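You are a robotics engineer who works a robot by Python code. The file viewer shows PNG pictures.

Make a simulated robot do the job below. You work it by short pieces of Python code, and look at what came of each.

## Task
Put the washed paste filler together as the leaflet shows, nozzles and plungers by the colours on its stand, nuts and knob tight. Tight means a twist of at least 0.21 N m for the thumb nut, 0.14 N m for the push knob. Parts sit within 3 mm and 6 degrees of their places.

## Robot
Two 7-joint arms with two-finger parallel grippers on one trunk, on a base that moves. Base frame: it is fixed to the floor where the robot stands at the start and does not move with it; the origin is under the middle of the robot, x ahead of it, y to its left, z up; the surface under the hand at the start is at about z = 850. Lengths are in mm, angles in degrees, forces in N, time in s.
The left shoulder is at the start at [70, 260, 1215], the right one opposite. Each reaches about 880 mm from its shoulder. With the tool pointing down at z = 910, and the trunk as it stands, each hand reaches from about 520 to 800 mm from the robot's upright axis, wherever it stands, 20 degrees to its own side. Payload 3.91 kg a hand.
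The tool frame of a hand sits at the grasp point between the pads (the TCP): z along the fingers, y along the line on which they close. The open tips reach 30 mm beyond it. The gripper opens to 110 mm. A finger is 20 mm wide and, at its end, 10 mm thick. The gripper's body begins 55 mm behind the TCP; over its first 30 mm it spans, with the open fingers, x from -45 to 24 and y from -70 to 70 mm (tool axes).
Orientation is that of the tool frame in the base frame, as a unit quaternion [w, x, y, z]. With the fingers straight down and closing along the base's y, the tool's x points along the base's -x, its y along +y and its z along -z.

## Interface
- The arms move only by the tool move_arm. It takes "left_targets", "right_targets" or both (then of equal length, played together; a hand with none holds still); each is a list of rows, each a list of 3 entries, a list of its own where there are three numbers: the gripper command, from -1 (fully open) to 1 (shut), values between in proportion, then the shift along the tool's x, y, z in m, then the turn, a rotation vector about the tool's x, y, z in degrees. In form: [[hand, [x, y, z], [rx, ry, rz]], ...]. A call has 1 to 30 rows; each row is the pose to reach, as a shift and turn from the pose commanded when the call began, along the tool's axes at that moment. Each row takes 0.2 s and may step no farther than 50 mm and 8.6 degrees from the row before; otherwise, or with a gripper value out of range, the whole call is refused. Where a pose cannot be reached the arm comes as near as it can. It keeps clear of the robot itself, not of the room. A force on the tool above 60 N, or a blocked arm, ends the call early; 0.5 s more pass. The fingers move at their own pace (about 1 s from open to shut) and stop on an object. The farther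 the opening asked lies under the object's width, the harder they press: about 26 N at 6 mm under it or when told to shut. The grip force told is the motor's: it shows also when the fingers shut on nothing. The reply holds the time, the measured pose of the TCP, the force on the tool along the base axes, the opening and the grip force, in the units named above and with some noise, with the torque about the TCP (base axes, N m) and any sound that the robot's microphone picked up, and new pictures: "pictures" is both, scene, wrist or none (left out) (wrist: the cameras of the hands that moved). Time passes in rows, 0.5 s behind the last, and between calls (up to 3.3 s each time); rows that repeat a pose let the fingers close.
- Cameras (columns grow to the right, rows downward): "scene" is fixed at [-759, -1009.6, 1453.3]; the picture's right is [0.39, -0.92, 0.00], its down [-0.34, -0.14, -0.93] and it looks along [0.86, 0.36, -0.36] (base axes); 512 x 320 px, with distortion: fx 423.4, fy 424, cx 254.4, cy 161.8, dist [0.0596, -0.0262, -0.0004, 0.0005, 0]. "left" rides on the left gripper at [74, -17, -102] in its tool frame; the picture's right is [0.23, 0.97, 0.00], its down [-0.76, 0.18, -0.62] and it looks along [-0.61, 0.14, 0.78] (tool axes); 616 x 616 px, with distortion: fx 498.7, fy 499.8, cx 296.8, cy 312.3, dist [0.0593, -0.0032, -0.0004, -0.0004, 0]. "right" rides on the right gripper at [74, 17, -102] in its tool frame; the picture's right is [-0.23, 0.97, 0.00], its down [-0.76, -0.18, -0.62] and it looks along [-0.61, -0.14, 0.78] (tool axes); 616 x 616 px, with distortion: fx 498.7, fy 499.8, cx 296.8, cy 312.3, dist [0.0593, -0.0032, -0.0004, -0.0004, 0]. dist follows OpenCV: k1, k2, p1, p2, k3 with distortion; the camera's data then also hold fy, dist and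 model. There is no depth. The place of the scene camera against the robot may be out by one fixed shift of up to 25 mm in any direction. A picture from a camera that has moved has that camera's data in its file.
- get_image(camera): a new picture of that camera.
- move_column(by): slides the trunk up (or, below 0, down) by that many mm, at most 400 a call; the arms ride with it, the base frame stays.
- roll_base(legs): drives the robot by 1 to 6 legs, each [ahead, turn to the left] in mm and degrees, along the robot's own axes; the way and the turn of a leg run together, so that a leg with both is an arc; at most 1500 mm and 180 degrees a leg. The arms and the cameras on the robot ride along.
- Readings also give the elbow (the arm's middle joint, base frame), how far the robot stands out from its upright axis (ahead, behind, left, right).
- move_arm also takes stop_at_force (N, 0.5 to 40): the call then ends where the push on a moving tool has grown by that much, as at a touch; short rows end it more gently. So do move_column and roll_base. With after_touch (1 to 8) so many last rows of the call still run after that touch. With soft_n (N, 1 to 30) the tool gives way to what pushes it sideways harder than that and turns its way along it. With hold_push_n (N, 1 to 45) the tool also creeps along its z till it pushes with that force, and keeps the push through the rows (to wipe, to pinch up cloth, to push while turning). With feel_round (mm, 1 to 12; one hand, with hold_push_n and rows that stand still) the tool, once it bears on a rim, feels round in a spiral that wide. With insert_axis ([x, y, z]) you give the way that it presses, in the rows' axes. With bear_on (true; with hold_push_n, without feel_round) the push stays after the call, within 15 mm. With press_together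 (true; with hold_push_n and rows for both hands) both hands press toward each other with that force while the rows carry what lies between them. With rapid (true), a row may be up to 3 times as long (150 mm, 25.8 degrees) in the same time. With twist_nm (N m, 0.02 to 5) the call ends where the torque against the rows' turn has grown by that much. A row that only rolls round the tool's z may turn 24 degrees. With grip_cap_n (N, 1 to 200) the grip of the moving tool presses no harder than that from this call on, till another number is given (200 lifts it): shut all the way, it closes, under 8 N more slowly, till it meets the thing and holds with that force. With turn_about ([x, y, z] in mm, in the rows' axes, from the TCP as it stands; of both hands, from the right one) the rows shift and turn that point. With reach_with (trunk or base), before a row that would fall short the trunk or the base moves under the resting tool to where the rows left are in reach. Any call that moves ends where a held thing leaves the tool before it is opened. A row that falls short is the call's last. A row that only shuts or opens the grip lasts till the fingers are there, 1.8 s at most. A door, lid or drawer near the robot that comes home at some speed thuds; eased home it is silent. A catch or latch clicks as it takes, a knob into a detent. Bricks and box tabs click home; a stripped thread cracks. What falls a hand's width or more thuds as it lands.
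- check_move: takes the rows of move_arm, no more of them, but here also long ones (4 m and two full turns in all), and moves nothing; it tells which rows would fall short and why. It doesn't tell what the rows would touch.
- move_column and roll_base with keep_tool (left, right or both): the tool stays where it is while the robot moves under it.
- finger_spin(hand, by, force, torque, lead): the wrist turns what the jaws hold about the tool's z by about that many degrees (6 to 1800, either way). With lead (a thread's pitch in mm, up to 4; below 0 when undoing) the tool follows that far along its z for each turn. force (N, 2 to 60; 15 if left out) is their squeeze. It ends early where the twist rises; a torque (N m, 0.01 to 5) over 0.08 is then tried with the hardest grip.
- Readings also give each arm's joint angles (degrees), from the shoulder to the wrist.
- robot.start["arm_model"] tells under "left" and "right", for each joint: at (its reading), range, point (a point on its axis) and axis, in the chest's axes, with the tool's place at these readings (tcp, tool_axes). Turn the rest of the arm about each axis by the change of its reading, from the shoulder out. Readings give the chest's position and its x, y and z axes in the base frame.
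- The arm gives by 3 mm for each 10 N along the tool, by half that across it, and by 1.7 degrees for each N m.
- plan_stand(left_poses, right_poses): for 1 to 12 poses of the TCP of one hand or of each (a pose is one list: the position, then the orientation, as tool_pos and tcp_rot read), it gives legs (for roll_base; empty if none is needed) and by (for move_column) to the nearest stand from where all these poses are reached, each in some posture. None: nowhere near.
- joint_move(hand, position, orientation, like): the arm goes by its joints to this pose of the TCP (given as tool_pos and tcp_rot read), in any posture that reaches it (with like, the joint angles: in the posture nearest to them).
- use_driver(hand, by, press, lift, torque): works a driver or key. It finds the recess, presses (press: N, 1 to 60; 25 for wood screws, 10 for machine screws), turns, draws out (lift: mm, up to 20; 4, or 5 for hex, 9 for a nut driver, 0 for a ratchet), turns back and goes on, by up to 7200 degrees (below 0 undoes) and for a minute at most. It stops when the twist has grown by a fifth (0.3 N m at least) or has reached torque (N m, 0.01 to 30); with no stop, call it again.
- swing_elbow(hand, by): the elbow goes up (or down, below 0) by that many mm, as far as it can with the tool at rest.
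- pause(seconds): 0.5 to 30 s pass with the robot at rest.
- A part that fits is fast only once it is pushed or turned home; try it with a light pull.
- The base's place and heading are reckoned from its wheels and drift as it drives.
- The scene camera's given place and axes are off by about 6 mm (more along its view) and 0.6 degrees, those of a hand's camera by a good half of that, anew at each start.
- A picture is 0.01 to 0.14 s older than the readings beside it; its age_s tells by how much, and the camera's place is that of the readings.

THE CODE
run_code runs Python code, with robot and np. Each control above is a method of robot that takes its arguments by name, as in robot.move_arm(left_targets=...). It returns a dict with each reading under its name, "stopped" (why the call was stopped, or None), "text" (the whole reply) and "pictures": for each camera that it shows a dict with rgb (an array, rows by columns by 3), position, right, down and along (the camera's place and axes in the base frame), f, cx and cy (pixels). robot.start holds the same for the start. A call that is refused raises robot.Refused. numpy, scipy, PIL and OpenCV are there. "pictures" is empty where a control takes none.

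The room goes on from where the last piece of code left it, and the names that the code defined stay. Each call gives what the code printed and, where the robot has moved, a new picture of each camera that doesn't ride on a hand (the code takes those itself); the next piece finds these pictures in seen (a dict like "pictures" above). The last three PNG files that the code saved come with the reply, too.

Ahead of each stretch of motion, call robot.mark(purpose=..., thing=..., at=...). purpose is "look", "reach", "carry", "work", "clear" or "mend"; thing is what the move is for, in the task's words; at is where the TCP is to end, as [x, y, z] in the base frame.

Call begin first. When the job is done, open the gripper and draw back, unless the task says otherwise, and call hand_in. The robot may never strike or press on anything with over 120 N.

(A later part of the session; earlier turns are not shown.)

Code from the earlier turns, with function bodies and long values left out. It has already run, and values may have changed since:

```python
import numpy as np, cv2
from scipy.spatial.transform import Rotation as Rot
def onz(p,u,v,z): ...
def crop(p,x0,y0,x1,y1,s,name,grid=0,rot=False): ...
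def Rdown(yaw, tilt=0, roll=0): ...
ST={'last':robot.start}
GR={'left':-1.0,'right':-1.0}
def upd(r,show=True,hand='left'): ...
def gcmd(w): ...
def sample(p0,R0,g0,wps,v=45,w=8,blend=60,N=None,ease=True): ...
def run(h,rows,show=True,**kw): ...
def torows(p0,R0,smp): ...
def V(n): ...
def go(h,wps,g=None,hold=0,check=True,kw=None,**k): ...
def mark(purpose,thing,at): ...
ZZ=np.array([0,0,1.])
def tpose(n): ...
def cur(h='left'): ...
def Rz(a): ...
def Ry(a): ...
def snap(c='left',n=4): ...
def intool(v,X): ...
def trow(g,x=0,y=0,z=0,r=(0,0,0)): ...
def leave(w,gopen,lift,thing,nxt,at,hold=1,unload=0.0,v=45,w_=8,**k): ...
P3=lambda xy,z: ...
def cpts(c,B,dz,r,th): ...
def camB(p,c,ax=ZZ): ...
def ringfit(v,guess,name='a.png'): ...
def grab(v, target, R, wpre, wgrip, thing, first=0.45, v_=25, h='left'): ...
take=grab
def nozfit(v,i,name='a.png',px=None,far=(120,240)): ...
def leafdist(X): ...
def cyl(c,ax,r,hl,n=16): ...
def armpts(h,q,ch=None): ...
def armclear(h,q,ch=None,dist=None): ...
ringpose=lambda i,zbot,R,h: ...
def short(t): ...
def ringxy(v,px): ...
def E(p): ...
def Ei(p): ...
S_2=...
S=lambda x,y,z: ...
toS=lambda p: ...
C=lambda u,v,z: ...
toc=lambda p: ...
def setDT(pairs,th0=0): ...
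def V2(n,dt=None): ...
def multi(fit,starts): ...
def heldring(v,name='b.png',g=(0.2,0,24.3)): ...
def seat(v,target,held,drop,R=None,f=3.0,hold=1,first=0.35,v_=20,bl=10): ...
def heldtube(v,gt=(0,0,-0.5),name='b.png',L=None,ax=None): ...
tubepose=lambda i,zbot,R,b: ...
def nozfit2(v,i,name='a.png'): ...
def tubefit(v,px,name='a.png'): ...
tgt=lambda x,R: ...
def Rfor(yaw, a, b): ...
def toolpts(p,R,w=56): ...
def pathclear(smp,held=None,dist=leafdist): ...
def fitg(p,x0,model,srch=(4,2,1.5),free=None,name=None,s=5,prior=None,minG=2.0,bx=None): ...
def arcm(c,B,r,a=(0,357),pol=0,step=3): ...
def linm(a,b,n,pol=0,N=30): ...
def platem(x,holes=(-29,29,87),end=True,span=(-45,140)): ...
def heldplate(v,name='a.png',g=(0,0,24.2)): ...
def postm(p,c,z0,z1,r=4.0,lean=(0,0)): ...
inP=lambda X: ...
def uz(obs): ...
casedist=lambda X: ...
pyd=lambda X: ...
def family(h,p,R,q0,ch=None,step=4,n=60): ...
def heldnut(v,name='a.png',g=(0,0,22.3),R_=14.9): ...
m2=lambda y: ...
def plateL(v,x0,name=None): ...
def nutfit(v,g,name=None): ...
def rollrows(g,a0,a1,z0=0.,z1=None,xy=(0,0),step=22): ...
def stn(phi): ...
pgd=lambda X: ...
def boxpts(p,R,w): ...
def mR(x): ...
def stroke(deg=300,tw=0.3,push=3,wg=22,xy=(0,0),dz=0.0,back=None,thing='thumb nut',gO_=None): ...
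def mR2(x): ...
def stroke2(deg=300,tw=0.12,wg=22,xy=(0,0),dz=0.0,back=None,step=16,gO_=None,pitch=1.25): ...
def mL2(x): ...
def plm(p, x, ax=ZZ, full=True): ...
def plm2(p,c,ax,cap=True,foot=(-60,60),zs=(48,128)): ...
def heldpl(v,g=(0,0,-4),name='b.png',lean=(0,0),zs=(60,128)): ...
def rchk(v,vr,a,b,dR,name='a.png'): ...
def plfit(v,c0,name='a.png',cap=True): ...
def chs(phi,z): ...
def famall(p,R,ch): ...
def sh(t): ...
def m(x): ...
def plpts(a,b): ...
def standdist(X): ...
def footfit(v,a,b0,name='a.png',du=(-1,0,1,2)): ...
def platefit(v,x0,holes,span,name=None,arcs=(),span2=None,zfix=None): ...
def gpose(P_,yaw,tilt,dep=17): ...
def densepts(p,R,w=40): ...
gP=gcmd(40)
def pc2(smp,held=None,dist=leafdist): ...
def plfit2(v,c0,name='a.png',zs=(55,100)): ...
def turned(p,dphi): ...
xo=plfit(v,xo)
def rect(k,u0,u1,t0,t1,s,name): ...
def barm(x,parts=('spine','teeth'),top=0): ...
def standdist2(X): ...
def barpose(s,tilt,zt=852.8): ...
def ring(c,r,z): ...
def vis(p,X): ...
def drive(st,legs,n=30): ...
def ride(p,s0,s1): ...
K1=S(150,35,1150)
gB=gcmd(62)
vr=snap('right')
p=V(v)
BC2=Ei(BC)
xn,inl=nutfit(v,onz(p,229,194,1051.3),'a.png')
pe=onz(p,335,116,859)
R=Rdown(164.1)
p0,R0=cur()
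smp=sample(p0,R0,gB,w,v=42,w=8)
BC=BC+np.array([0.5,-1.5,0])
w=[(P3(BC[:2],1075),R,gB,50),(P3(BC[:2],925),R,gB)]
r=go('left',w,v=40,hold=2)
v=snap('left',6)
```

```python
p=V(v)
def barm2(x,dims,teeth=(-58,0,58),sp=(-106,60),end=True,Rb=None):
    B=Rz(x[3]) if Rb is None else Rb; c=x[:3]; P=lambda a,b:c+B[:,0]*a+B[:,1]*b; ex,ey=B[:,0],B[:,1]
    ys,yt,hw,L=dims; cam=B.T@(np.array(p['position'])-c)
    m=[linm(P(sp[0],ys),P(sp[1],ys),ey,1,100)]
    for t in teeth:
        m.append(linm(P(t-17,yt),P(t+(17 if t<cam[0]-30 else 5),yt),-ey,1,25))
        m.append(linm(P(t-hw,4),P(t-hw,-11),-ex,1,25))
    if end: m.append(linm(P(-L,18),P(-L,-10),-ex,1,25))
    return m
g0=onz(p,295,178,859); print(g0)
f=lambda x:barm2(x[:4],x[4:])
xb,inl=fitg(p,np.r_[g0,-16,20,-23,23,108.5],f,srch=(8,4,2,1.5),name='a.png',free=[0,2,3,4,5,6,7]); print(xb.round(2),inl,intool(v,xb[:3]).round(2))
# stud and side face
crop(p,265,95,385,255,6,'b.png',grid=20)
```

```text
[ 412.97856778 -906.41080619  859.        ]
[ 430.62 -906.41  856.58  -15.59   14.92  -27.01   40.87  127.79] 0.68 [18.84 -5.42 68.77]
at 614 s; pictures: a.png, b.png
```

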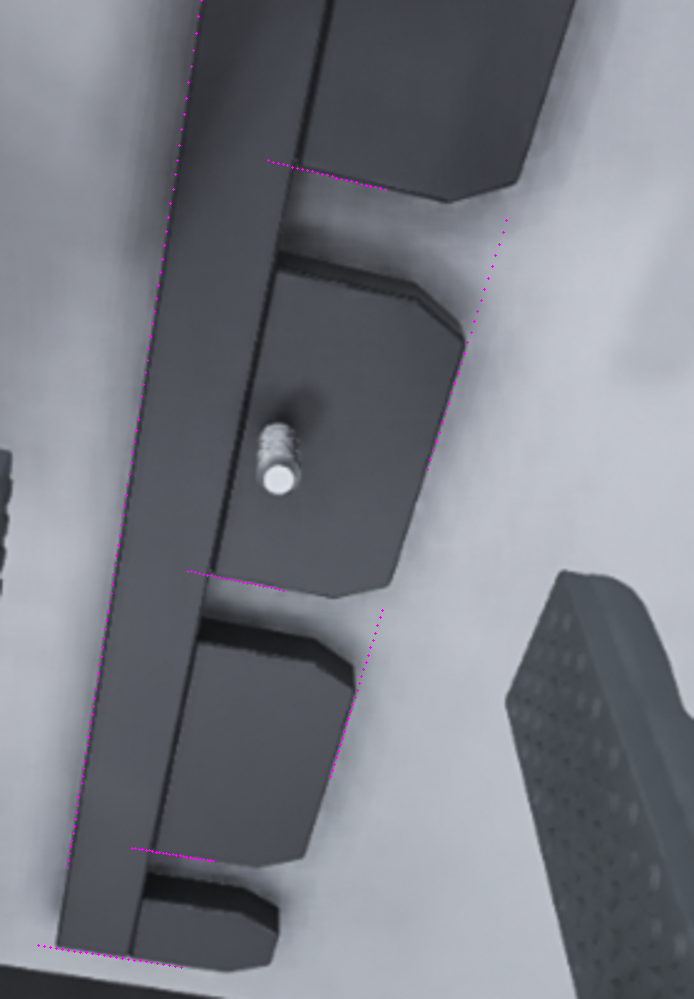

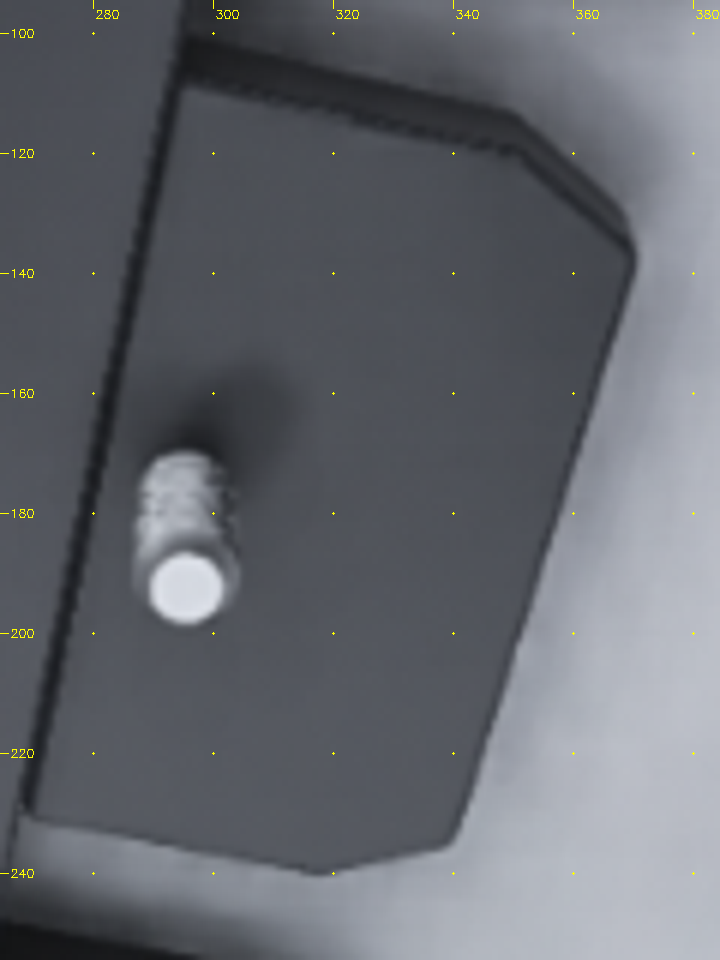

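```python
xb,inl=fitg(p,np.r_[g0[:2],857,-15.6,20,-22,22.9,109.8],f,srch=(8,4,2,1.5),name='a.png',free=[0,1,2,3,5,7]); print(xb.round(2),inl,intool(v,xb[:3]).round(2))
B=Rz(xb[3]); loc=lambda X:(B.T@(X-xb[:3])).round(2)
print('stud foot',loc(onz(p,295,177,xb[2])),'tooth near top edge',loc(onz(p,320,113.8,xb[2])))
for h in (7,8,9,10): print(h,loc(onz(p,320,106.5,xb[2]-h)), loc(onz(p,290,252.5,xb[2]-h)))
for h in (10,12,14,16): print('stud top',h,loc(onz(p,295.6,192.5,xb[2]+h)))
crop(p,255,225,335,290,10,'b.png',grid=10)
```

```text
[ 411.99 -906.49  856.69  -15.57   20.    -21.89   22.9   109.74] 0.93 [ 0.95 -0.21 68.61]
stud foot [0.31 0.2  0.  ] tooth near top edge [22.97 -3.12  0.  ]
7 [23.22 -3.33 -7.  ] [-34.64  -5.45  -7.  ]
8 [22.94 -3.44 -8.  ] [-35.25  -5.57  -8.  ]
9 [22.67 -3.55 -9.  ] [-35.85  -5.7   -9.  ]
10 [ 22.39  -3.66 -10.  ] [-36.46  -5.82 -10.  ]
stud top 10 [-0.78 -0.25 10.  ]
stud top 12 [ 0.13 -0.04 12.  ]
stud top 14 [ 1.04  0.16 14.  ]
stud top 16 [ 1.96  0.37 16.  ]
at 614 s; pictures: a.png, b.png
```

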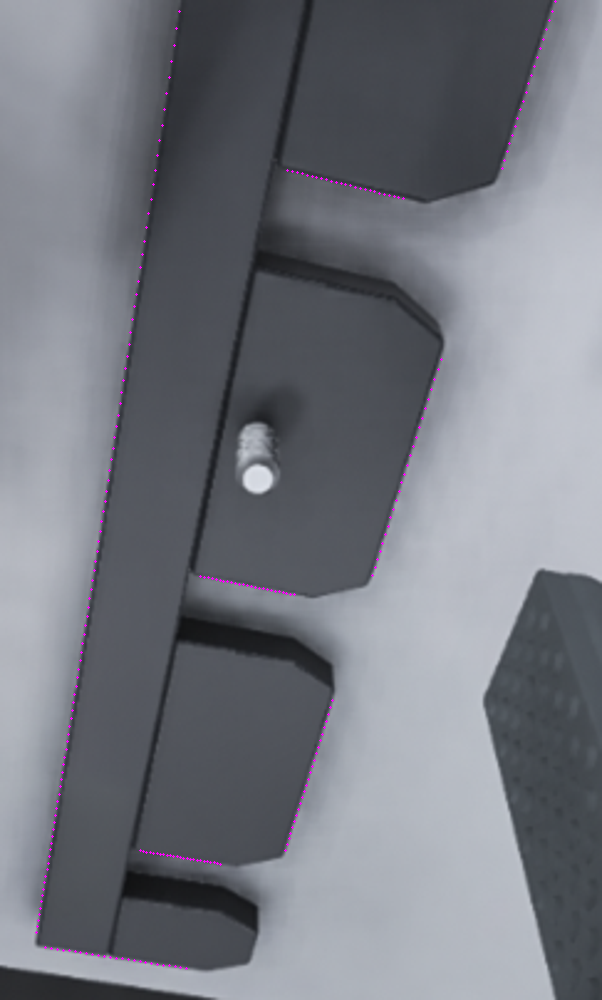

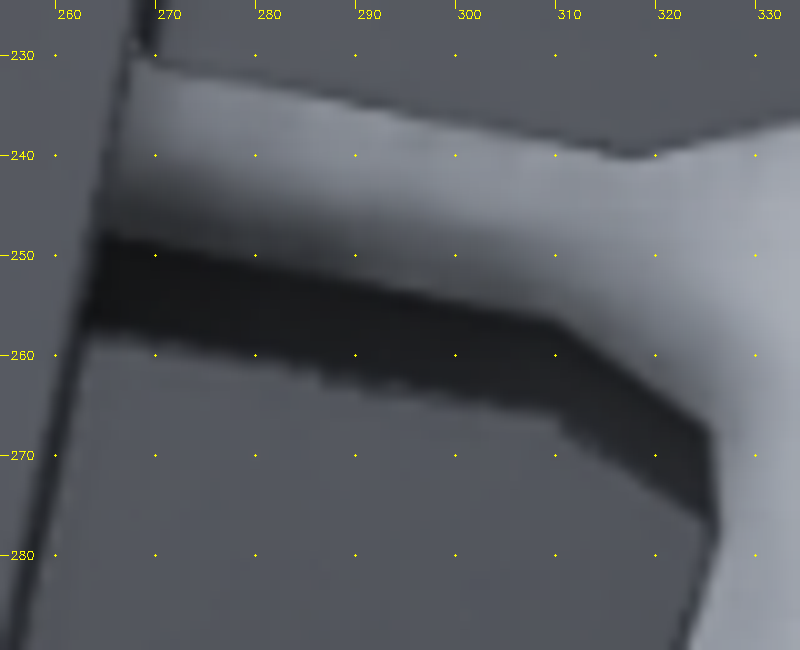

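```python
BD=(20,-21.9,22.9,109.8)
tg=xb[:3]+B@np.array([0,-0.95,0])+ZZ*23.5
r=take(v,tg,Rdown(xb[3]+180),56,32,'push bar',first=0.4)
print(armclear('left',np.array(r['left_joint angles']),None,standdist2)[0])
v=snap('left',6); print(v); crop(V(v),0,0,616,420,1.6,'a.png',grid=40)
```

```text
shift [  0.9  -1.3 -45.1]
t=615.5 stop=None left p=[ 411.9 -907.8  882.5] ytr=[164.56, 0.14, -0.22] F=[1.3, 0.1, 0.0] T=[0.02, 0.01, -0.03] w=41.6 g=23.2 q=[63.5, 47.8, -121.3, 40.0, -40.1, 22.5, 11.8] chest z=1432.5
{'upper': 177, 'elbow': 117, 'col1': 101, 'mid': 92, 'col2': 77, 'j5': 68, 'j6': 63, 'fl': 58}
L149
at 616 s; pictures: scene, a.png
```

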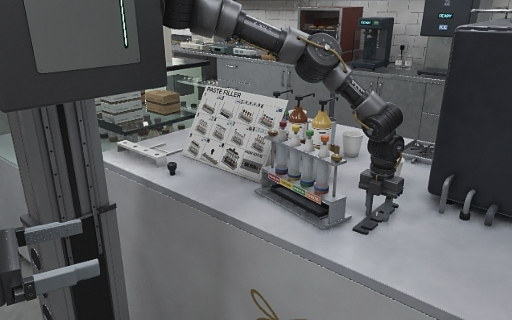

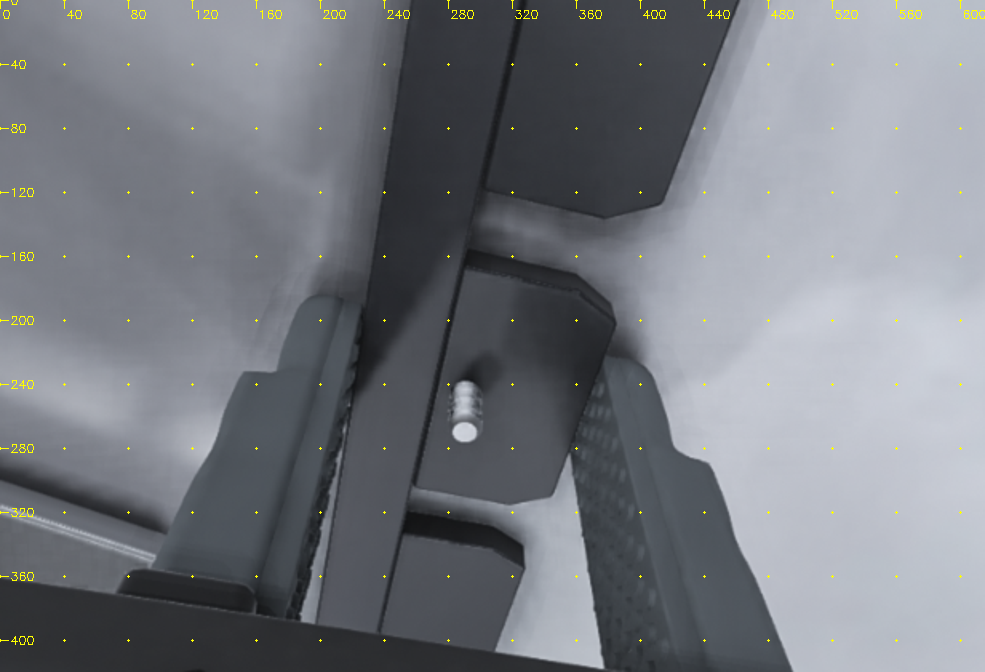

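```python
def heldbar(v,g=(0,-1,24.5),name='a.png',free=(0,1,2,3,4,5),r0=(0,0,0)):
    p=V(v); tp,tR=tpose(v); F0=np.diag([1.,-1,-1])
    def pose(x): return tp+tR@x[:3], tR@Rot.from_rotvec(np.radians(x[3:6])).as_matrix()@F0
    def m(x):
        c,B=pose(x); P=lambda a,b,h=0:c+B[:,0]*a+B[:,1]*b+B[:,2]*h; ex,ey=B[:,0],B[:,1]
        return [linm(P(15,20),P(58,20),ey,1,60),linm(P(-55,20),P(-15,20),ey,1,30),linm(P(41,-21.9),P(58,-21.9),-ey,1,40),linm(P(-17,-21.9),P(-11,-21.9),-ey,1,10),linm(P(-62,-21.9),P(-42,-21.9),-ey,1,25),
                linm(P(35.1,4),P(35.1,-11),-ex,1,40),linm(P(-22.9,4),P(-22.9,-11),-ex,1,40),arcm(P(0,0,12),B,2.0,step=15)]
    x,inl=fitg(p,np.r_[g,r0],m,srch=(8,4,2,1.5),name=name,free=list(free),prior=lambda x:np.array([x[3]*1.0]))
    print('bar in tool',x.round(2),inl); return x
hb=heldbar(v,free=(0,1,2,5)); hb=heldbar(v,g=hb[:3],r0=hb[3:])
```

```text
bar in tool [-0.23 -1.11 24.11  0.    0.    0.08] 0.99
bar in tool [-0.22 -1.11 24.07  0.23 -0.04  0.09] 0.98
at 616 s; pictures: a.png
```

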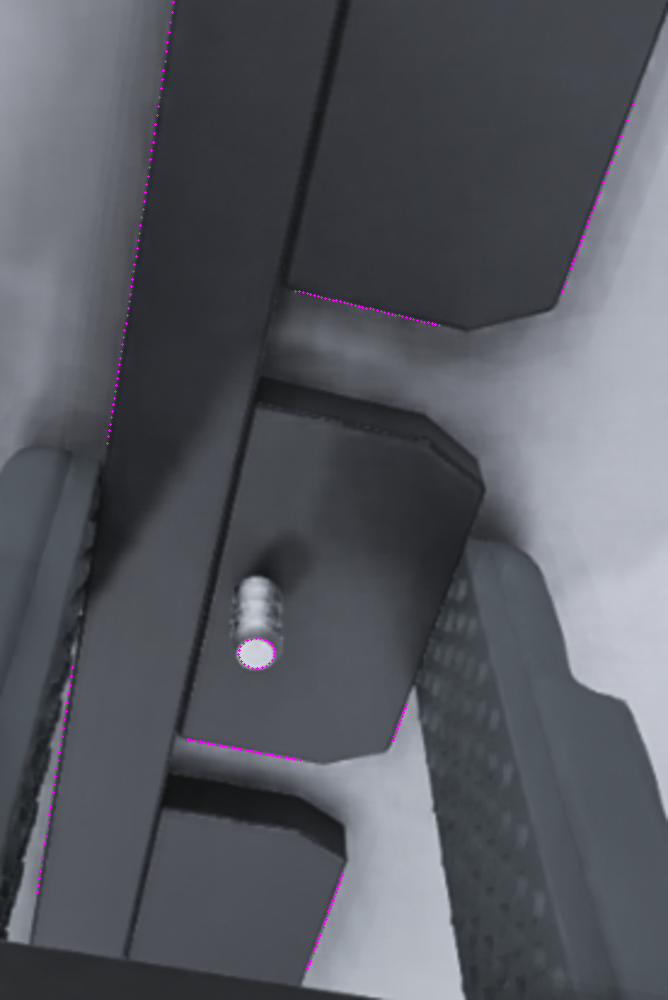

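```python
K2=S(120,-40,1165); p0,R0=cur()
bp=np.array([[x,y,z] for x in np.linspace(-110,110,12) for y in (-21,0,21) for z in (24,32)],float)
w=[(P3(p0[:2],1165),Rdown(168),None,45),(K2,Rdown(218))]
smp=sample(p0,R0,GR['left'],w,v=36,w=7); d2=pc2(smp,bp,standdist2); print(len(smp),d2)
t=sh(robot.check_move(left_targets=torows(p0,R0,smp))['text']); print(t)
if t=='ok' and d2.min()>=20:
    mark('carry','push bar',S(0,0,1104))
    r=run('left',torows(p0,R0,smp))
    v=snap('left'); hb=heldbar(v,g=hb[:3],r0=hb[3:]); crop(V(v),0,0,616,420,1.6,'b.png',grid=40)
```

```text
16 [31. 31. 32. 48. 49. 49. 61. 81. 90. 83. 64. 48. 37. 36. 36. 36.]
ok
t=619.1 stop=None left p=[ 303.6 -761.4 1162.6] ytr=[-142.43, -0.31, 0.26] F=[0.6, 0.3, -1.7] T=[0.02, 0.04, 0.01] w=41.5 g=23.7 q=[110.8, 75.4, -116.4, 123.4, -82.3, 0.7, 103.9] chest z=1432.1
bar in tool [-0.28 -1.09 24.13  0.13 -0.04  0.06] 0.97
at 619 s; pictures: scene, a.png, b.png
```

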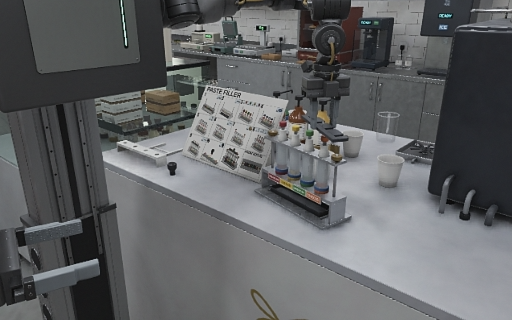

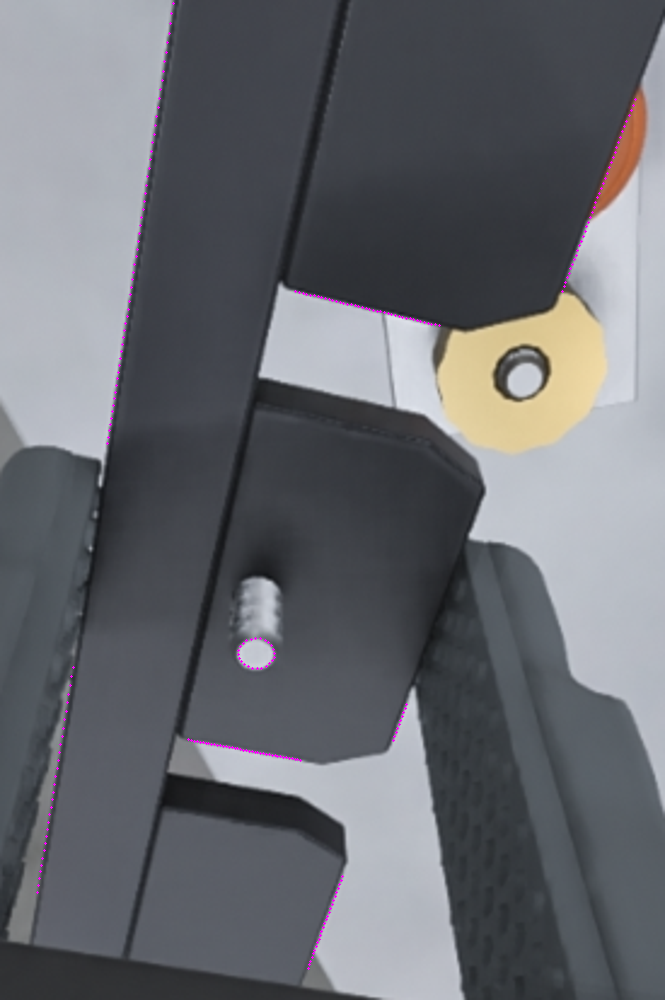

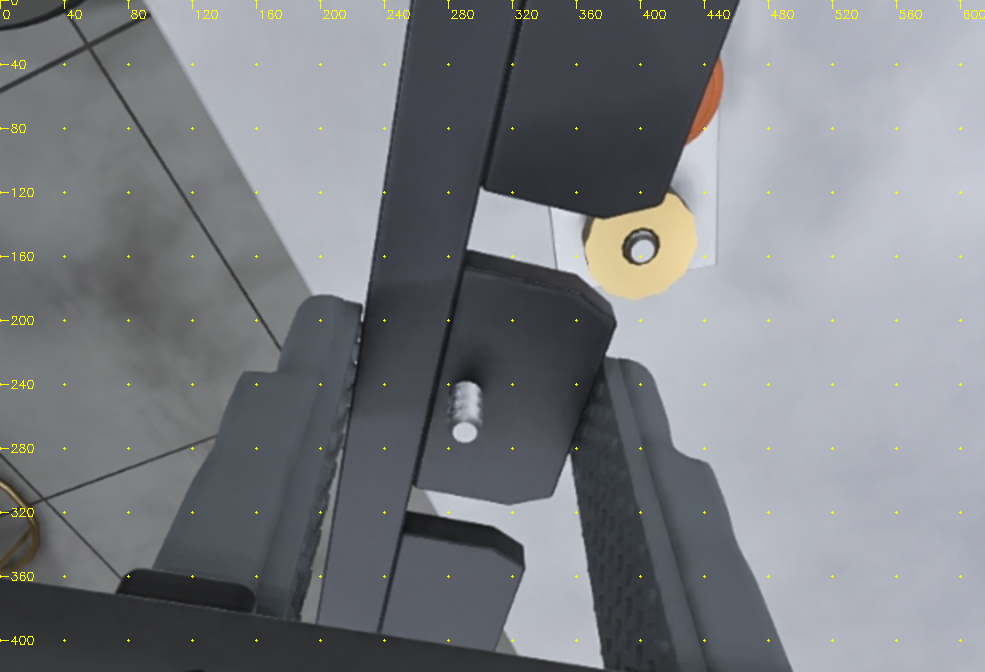

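```python
r=upd(robot.roll_base(legs=[[0,35]],keep_tool='left')); ST['epoch']=9
print(r['robot x, y, heading'],r['text'][-100:])
v=snap('left'); vr=snap('right'); print(v,vr); hb=heldbar(v,g=hb[:3],r0=hb[3:],name=None)
crop(V(v),0,0,616,420,1.6,'b.png',grid=40); crop(V(vr),100,0,500,260,2.5,'c.png',grid=20)
p=V(v); xn,inl=nutfit(v,S(135,0,1051),'a.png'); print(xn.round(2),inl,S(135,0,1051))
```

```text
t=625.0 stop=None left p=[ 296.2 -765.5 1164.1] ytr=[-142.53, 0.07, 0.08] F=[-0.2, 0.0, -1.4] T=[0.02, 0.04, -0.01] w=41.5 g=23.4 q=[101.7, 18.8, -113.2, 86.1, -71.4, 12.3, 89.6] chest z=1432.5
[-24.0, -253.7, -75.0] st axes: [[0.2583, -0.9661, -0.0004], [0.9661, 0.2583, 0.0], [0.0001, -0.0004, 1.0]]
stops so far: 2
L151 R151
bar in tool [-0.27 -1.1  24.1   0.14 -0.03  0.06] 0.98
[ 330.06 -798.55 1050.25] 0.64 [ 331.59599846 -795.82689702 1051.        ]
at 625 s; pictures: scene, b.png, c.png, a.png
```

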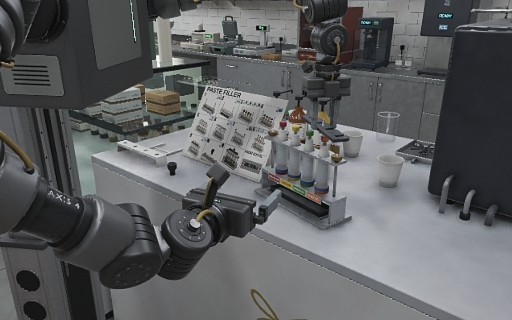

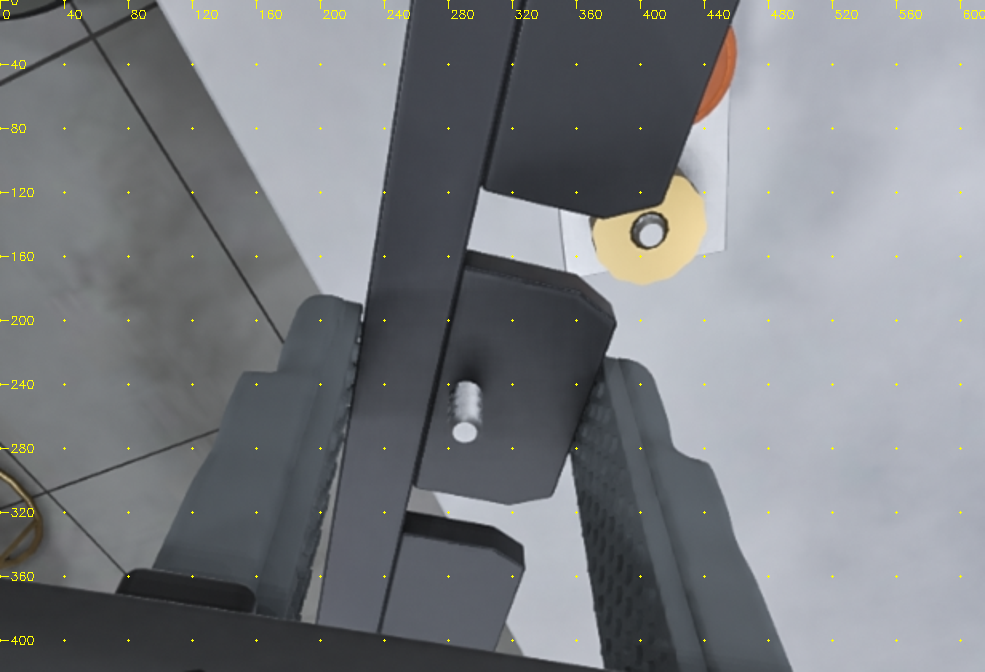

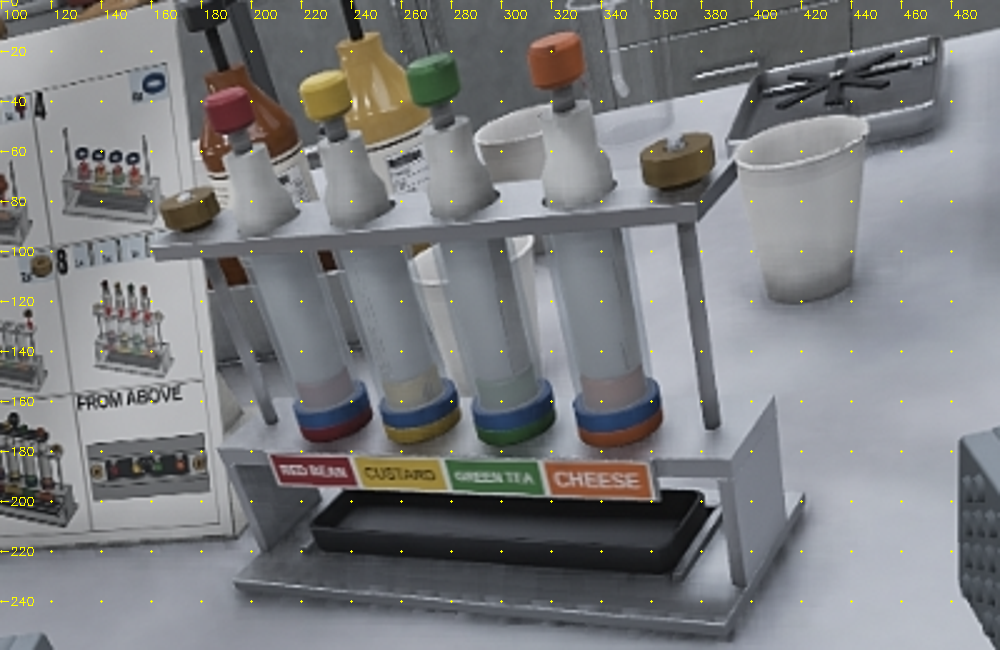

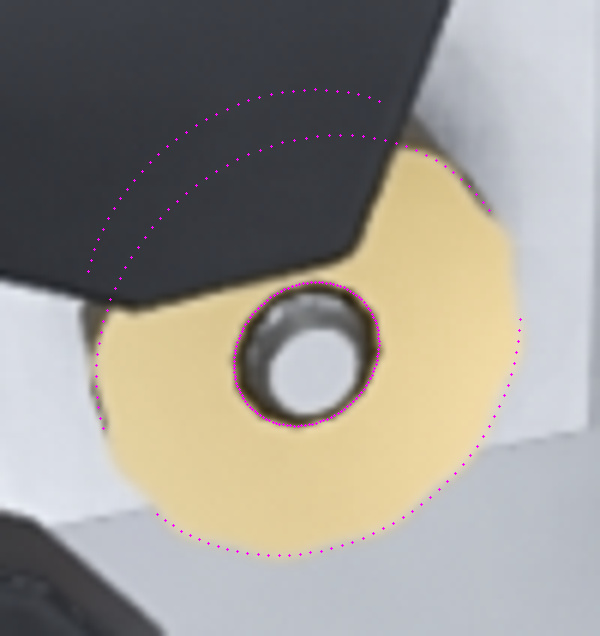

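```python
setDT([(S_2(135,0,1051),xn)])
hS=np.degrees(np.arctan2(*(S(100,0,0)-S(0,0,0))[1::-1])); print(hS)
Rb_=Rdown(240.7); end=S(0,-48,1081.2)-Rb_@hb[:3]
p0,R0=cur(); w=[(S(15,-54,1150),Rb_,None,22),(end,Rb_)]
smp=sample(p0,R0,GR['left'],w,v=28,w=6); d2=pc2(smp,bp,standdist2); print(len(smp),d2)
t=sh(robot.check_move(left_targets=torows(p0,R0,smp+[(S(0,2,1105),Rb_,0)]))['text']); print(t)
if t=='ok' and d2.min()>=8:
    r=run('left',torows(p0,R0,smp+[smp[-1]]*2))
    v=snap('left',6); vr=snap('right',6); print(v,vr); hb=heldbar(v,g=hb[:3],r0=hb[3:],name=None)
    crop(V(v),0,0,616,420,1.6,'b.png',grid=40); crop(V(vr),140,0,400,130,4,'c.png',grid=20)
```

```text
DT [ 0.23  0.1  -0.18] [-0.   0.   0.  -0.1]
-119.35924147085368
8 [34. 31. 28. 28. 25. 14. 15. 14.]
ok
t=627.1 stop=None left p=[ 357.6 -658.9 1108. ] ytr=[-119.14, 0.11, -0.17] F=[0.1, -0.5, -1.0] T=[0.01, -0.01, 0.01] w=41.5 g=24.2 q=[98.2, 35.5, -116.1, 108.8, -67.7, -0.3, 117.6] chest z=1429.8
L152 R152
bar in tool [-0.32 -1.08 24.16  0.09  0.1   0.06] 0.92
at 627 s; pictures: scene, b.png, c.png
```

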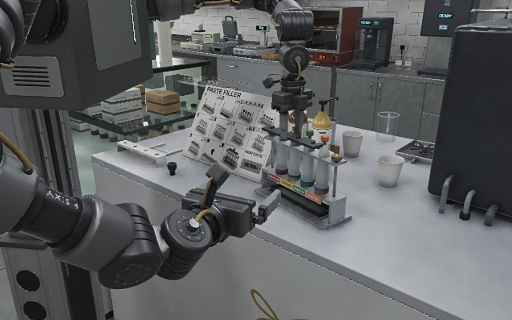

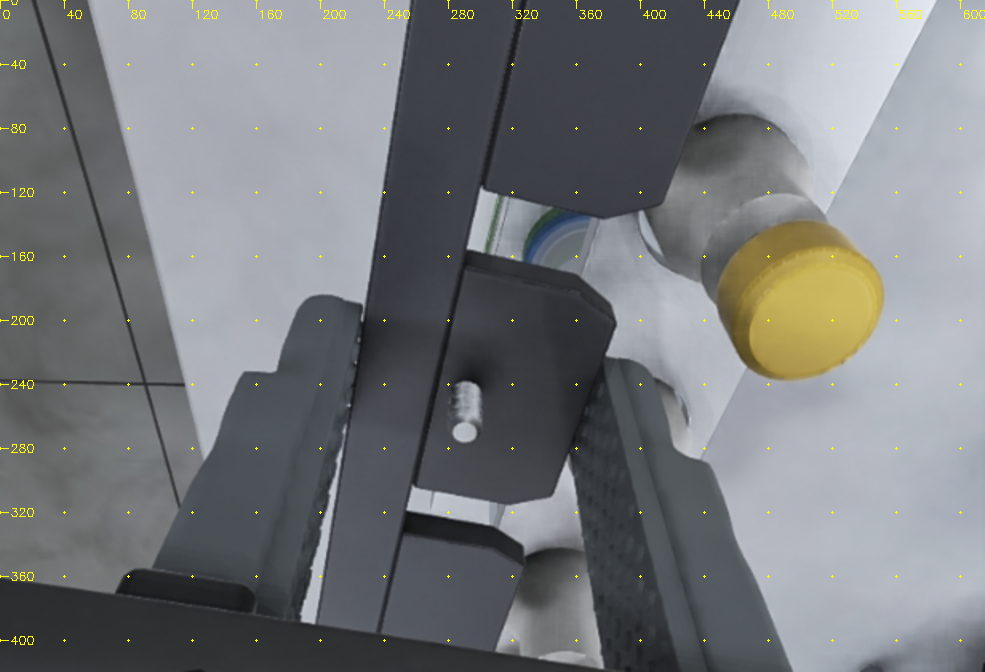

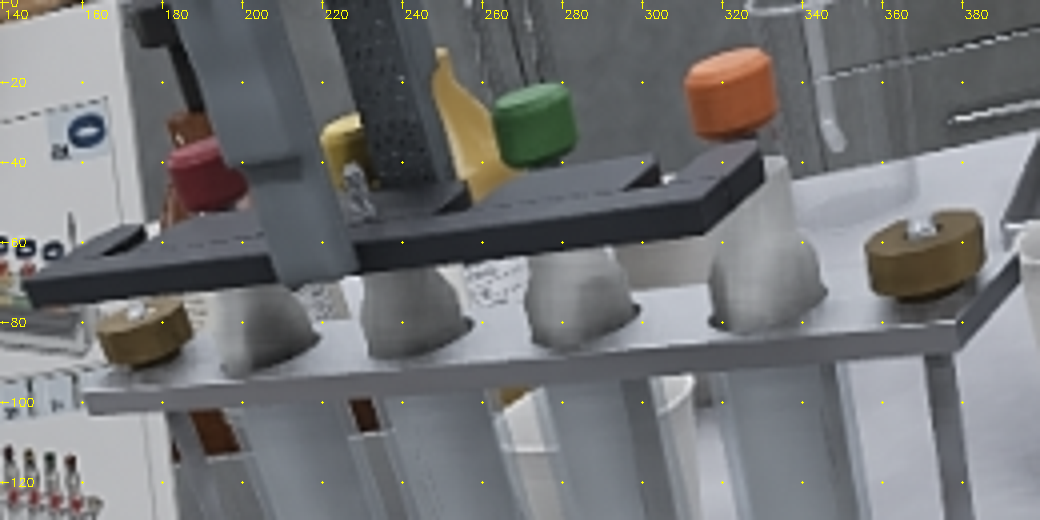

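```python
p=V(v); tp,tR=tpose(v)
def capm(p,c,sh=24.3,parts='tbcs',a_b=(-70,70),a_s=(-50,50)):
    B=camB(p,c); m=[]
    if 't' in parts: m.append(arcm(c,B,8.44))
    if 'c' in parts: m.append(arcm(c-ZZ*2.43,B,11.1,(105,255)))
    if 'b' in parts: m.append(arcm(c-ZZ*12.2,B,11.1,a_b))
    if 's' in parts: m.append(arcm(c-ZZ*sh,B,11.0,a_s))
    return m
c0=onz(p,511,201,1096)
def mY(x):
    c=x[:3]; h=np.r_[c[:2],c[2]-56.7]+np.r_[x[4],x[5],0]; Bq=Rz(x[6])
    return capm(p,c,x[3],a_b=(-75,75),a_s=(-70,70))+[linm(h+Bq[:,0]*-25+Bq[:,1]*22.66,h+Bq[:,0]*-2+Bq[:,1]*22.66,Bq[:,1],0,40),linm(h+Bq[:,0]*45+Bq[:,1]*22.66,h+Bq[:,0]*70+Bq[:,1]*22.66,Bq[:,1],0,30),arcm(h,Bq,16.39,(100,200))]
xy_,inl=multi(lambda s:fitg(p,s,mY,srch=(4,2,1.5)),[np.r_[onz(p,511,201,z),24.3,0,0,-119.3] for z in (1094,1095,1096,1097,1098)])
xy_,inl=fitg(p,xy_,mY,srch=(1.5,),name='a.png'); print(xy_.round(2),inl,'in tool',intool(v,xy_[:3]).round(2))
# neck length from the held plunger
p2=V('L143'); c=tpose('L143')[0]+tpose('L143')[1]@np.array([0.3,-0.1,-2.8])
x,inl=multi(lambda s:fitg(p2,s,lambda x:capm(p2,x[:3],x[3],a_s=(-55,55),a_b=(-55,55)),srch=(3,2,1.5)),[np.r_[c+tpose('L143')[1][:,0]*d,24.3] for d in (-1,0,1)]); print('neck',x.round(2),inl)
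p2=V('L142'); x,inl=multi(lambda s:fitg(p2,s,lambda x:capm(p2,x[:3],x[3],a_s=(-55,55),a_b=(-55,55)),srch=(3,2,1.5),name='b.png'),[np.r_[xo,24.3]]); print('neck',x.round(2),inl)
```

```text
[ 4.12240e+02 -6.54100e+02  1.09652e+03  2.46800e+01 -4.00000e-02
  1.51000e+00 -1.19250e+02] 0.61 in tool [30.77 45.21 11.46]
neck [ 259.11 -870.4   989.18   22.71] 0.5
neck [ 257.19 -871.1   984.8    25.19] 0.93
at 627 s; pictures: a.png, b.png
```

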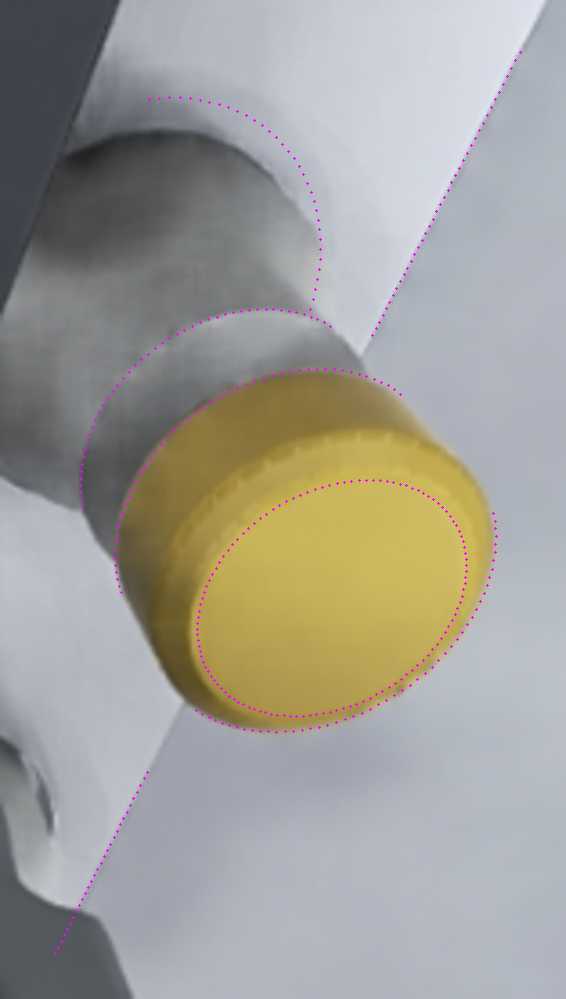

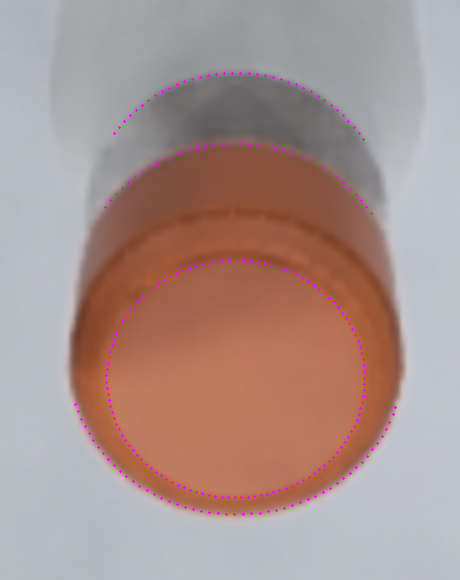

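```python
def standR(vr,caps=(-87,29,87),name=None,x0_=None):
    p=V(vr)
    def m(x):
        B=Rz(x[3]); c=x[:3]; ex,ey=B[:,0],B[:,1]; mm=[]
        mm.append(linm(c-ex*145-ey*22.66,c+ex*145-ey*22.66,-ey,0,120)); mm.append(linm(c-ex*145-ey*22.66-ZZ*8,c+ex*145-ey*22.66-ZZ*8,-ZZ,0,120))
        mm.append(linm(c+ex*149.65-ey*20,c+ex*149.65+ey*20,ex,0,30))
        for h in caps:
            cc=c+ex*h+ZZ*x[4]; Bc=camB(p,cc)
            mm+=[arcm(cc,Bc,8.8,(120,240),step=8),arcm(cc-ZZ*12.2,Bc,11.0,(-60,60),step=8)]
            for s in (-1,1): mm.append(linm(cc-ZZ*3+Bc[:,1]*s*11.05,cc-ZZ*11+Bc[:,1]*s*11.05,Bc[:,1]*s,0,8))
        return mm
    x,inl=fitg(p,np.r_[S(0,0,1040.5),-119.4,57] if x0_ is None else x0_,m,srch=(4,2,1.5),name=name); print('stand(R)',x.round(2),inl); return x
xs=standR(vr,name='a.png')
def barR(vr,xs,dy,name='b.png',z0=-13.):
    p=V(vr); B=Rz(xs[3]); ex,ey=B[:,0],B[:,1]
    def m(x):
        c=xs[:3]+ex*x[0]+ey*dy+ZZ*(xs[4]+x[1]); e1=ex+ZZ*x[2]/100; P=lambda a,b,h=0:c+e1*a+ey*b+ZZ*h
        return [linm(P(-107,-20,-8),P(-18,-20,-8),-ZZ,1,60),linm(P(18,-20,-8),P(107,-20,-8),-ZZ,1,60),linm(P(109.8,-17,-8),P(109.8,11,-8),-ZZ,1,20),linm(P(-109.8,-20,-1),P(-109.8,-20,-7),-ex,1,8),linm(P(-109.8,-18,0),P(-109.8,11,0),ZZ,1,20),linm(P(43,22,0),P(73,22,0),ZZ,1,20),linm(P(109.8,13.5,-1),P(109.8,13.5,-7),ex,1,8)]
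    x,inl=fitg(p,[0,z0,0],m,srch=(4,2,1.5),name=name); print('bar(R): dx, top rel. cap top, slope %',x.round(2),inl); return x
for dy in (-45.8,): barR(vr,xs,dy)
```

```text
stand(R) [ 395.4  -681.81 1038.51 -119.2    57.37] 0.63
bar(R): dx, top rel. cap top, slope % [ -0.13 -11.27   0.06] 0.82
at 627 s; pictures: a.png, b.png
```

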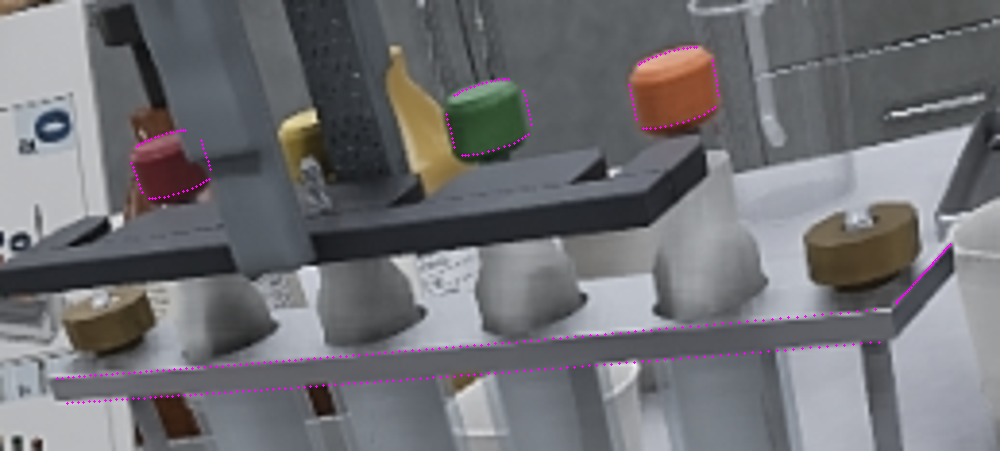

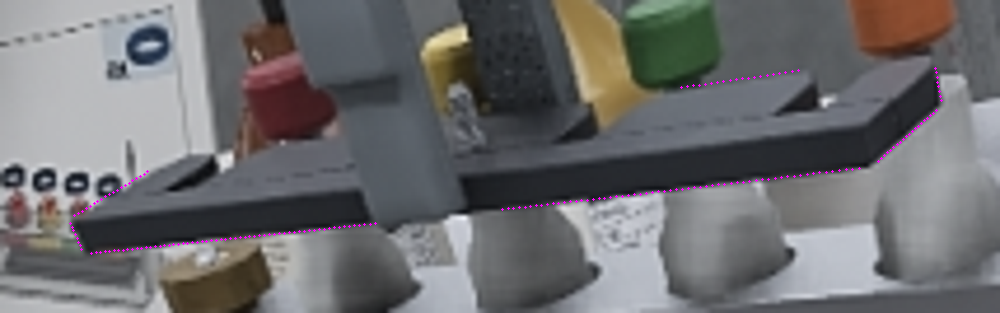

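```python
g=GR['left']
rows=[trow(g,0.5,3,1.6),trow(g,1.0,7,2.6),trow(g,1.0,11,2.6),trow(g,1.0,11,2.6)]
r=run('left',rows,stop_at_force=3)
v=snap('left',6); vr=snap('right',6); print(v,vr); p=V(v)
def ycap(v,gt,name='a.png',parts='tbcs'):
    p=V(v); tp,tR=tpose(v); o=np.array(p['position']); c=tp+tR@np.array(gt)
    m=lambda x:capm(p,x[:3],24.7,parts,a_b=(-75,75),a_s=(-60,60))
    x,inl=multi(lambda s:fitg(p,s,m,srch=(4,2,1.5)),[c+(c-o)/np.linalg.norm(c-o)*d+tR[:,0]*e for d in (-1.5,0,1.5) for e in (-1,0,1)])
    x,inl=fitg(p,x,m,srch=(1.5,),name=name); print('cap in tool',intool(v,x).round(2),inl); return intool(v,x)
yc=ycap(v,(29.5,34.5,9.5))
xs=standR(vr,x0_=xs); barR(vr,xs,-(yc[1]+1.08),z0=-14)
crop(V(v),0,0,616,420,1.6,'c.png',grid=40)
```

```text
t=628.1 stop=None left p=[ 367.3 -663.3 1105.3] ytr=[-119.16, 0.15, -0.07] F=[-1.1, 0.1, -1.9] T=[0.03, 0.02, 0.02] w=41.5 g=24.2 q=[98.0, 36.2, -116.4, 107.2, -67.4, 0.0, 115.2] chest z=1429.8
L153 R153
cap in tool [28.29 35.2   8.84] 0.55
stand(R) [ 392.81 -681.29 1039.41 -119.15   57.05] 0.65
bar(R): dx, top rel. cap top, slope % [-1.85e+00 -1.37e+01  1.00e-02] 0.73
at 628 s; pictures: scene, a.png, b.png, c.png
```

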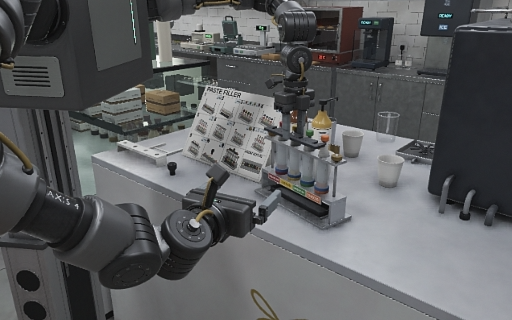

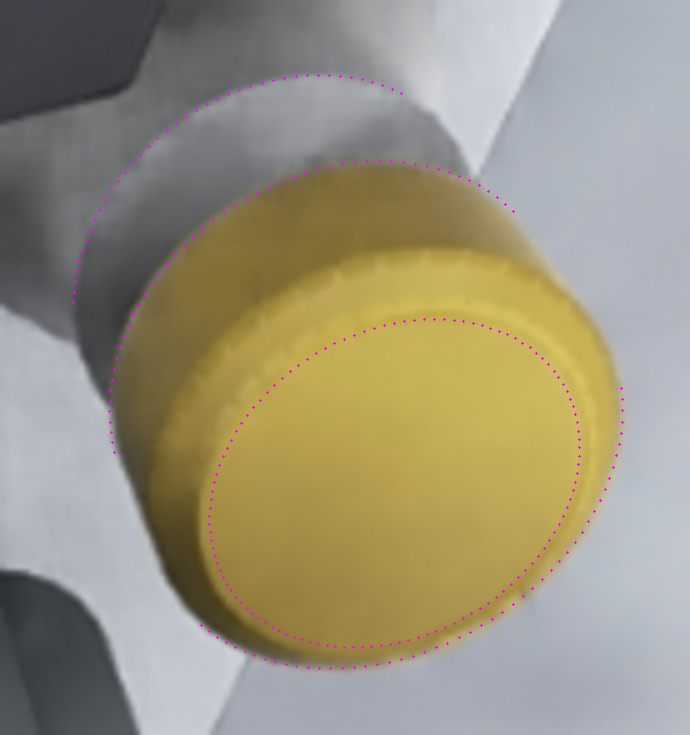

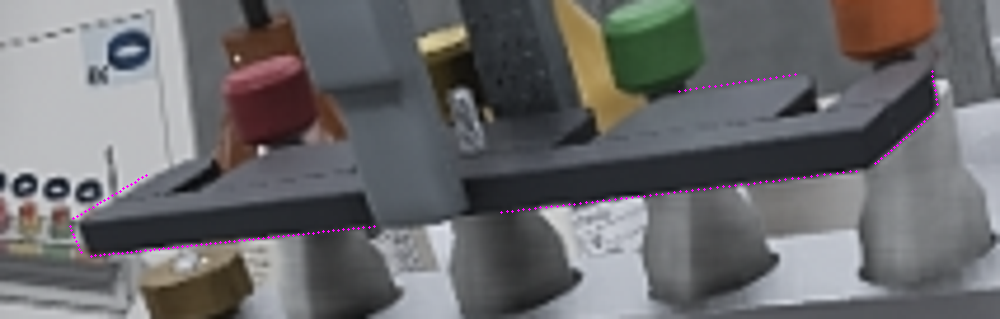

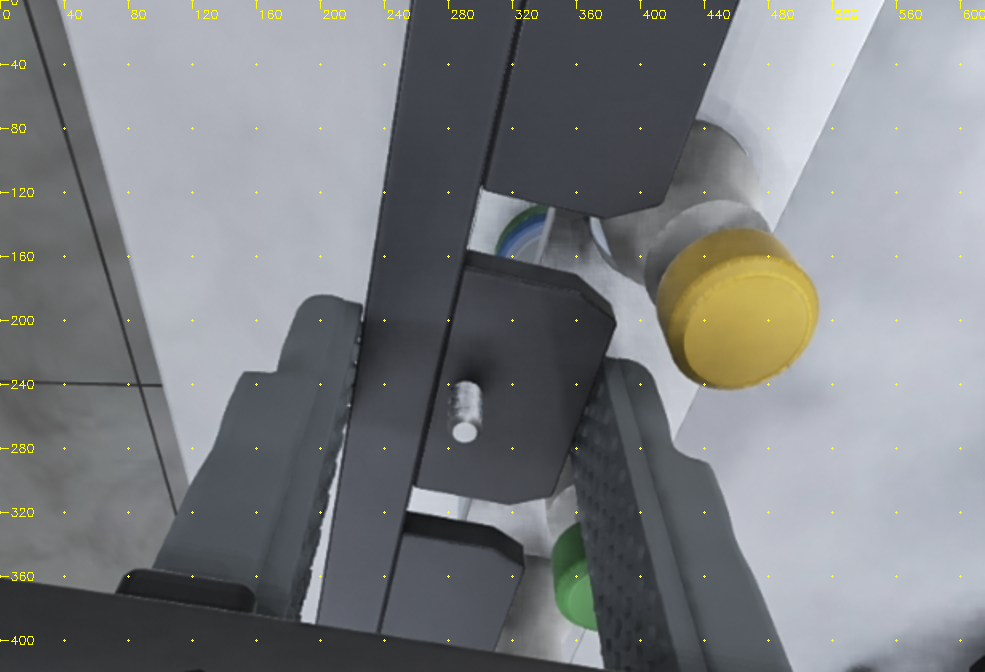

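```python
rows=[trow(g,-0.9,y,0) for y in (4,9,14,19,24,29,33,37,37)]
r=run('left',rows,stop_at_force=5)
v=snap('left',6); vr=snap('right',6); print(v,vr)
crop(V(v),100,0,516,420,2.3,'a.png',grid=40); crop(V(vr),140,0,400,130,4,'c.png',grid=20)
hb=heldbar(v,g=hb[:3],r0=hb[3:],name=None)
```

```text
t=630.1 stop=None left p=[ 398.  -681.4 1104.2] ytr=[-119.23, 0.09, -0.23] F=[0.6, 0.4, -2.2] T=[-0.02, 0.05, 0.02] w=41.5 g=23.6 q=[98.6, 37.0, -118.2, 100.3, -66.1, 2.8, 108.0] chest z=1431.8
L154 R154
bar in tool [-0.59 -1.04 24.5  -0.04  0.29 -0.  ] 0.72
at 630 s; pictures: scene, a.png, c.png
```

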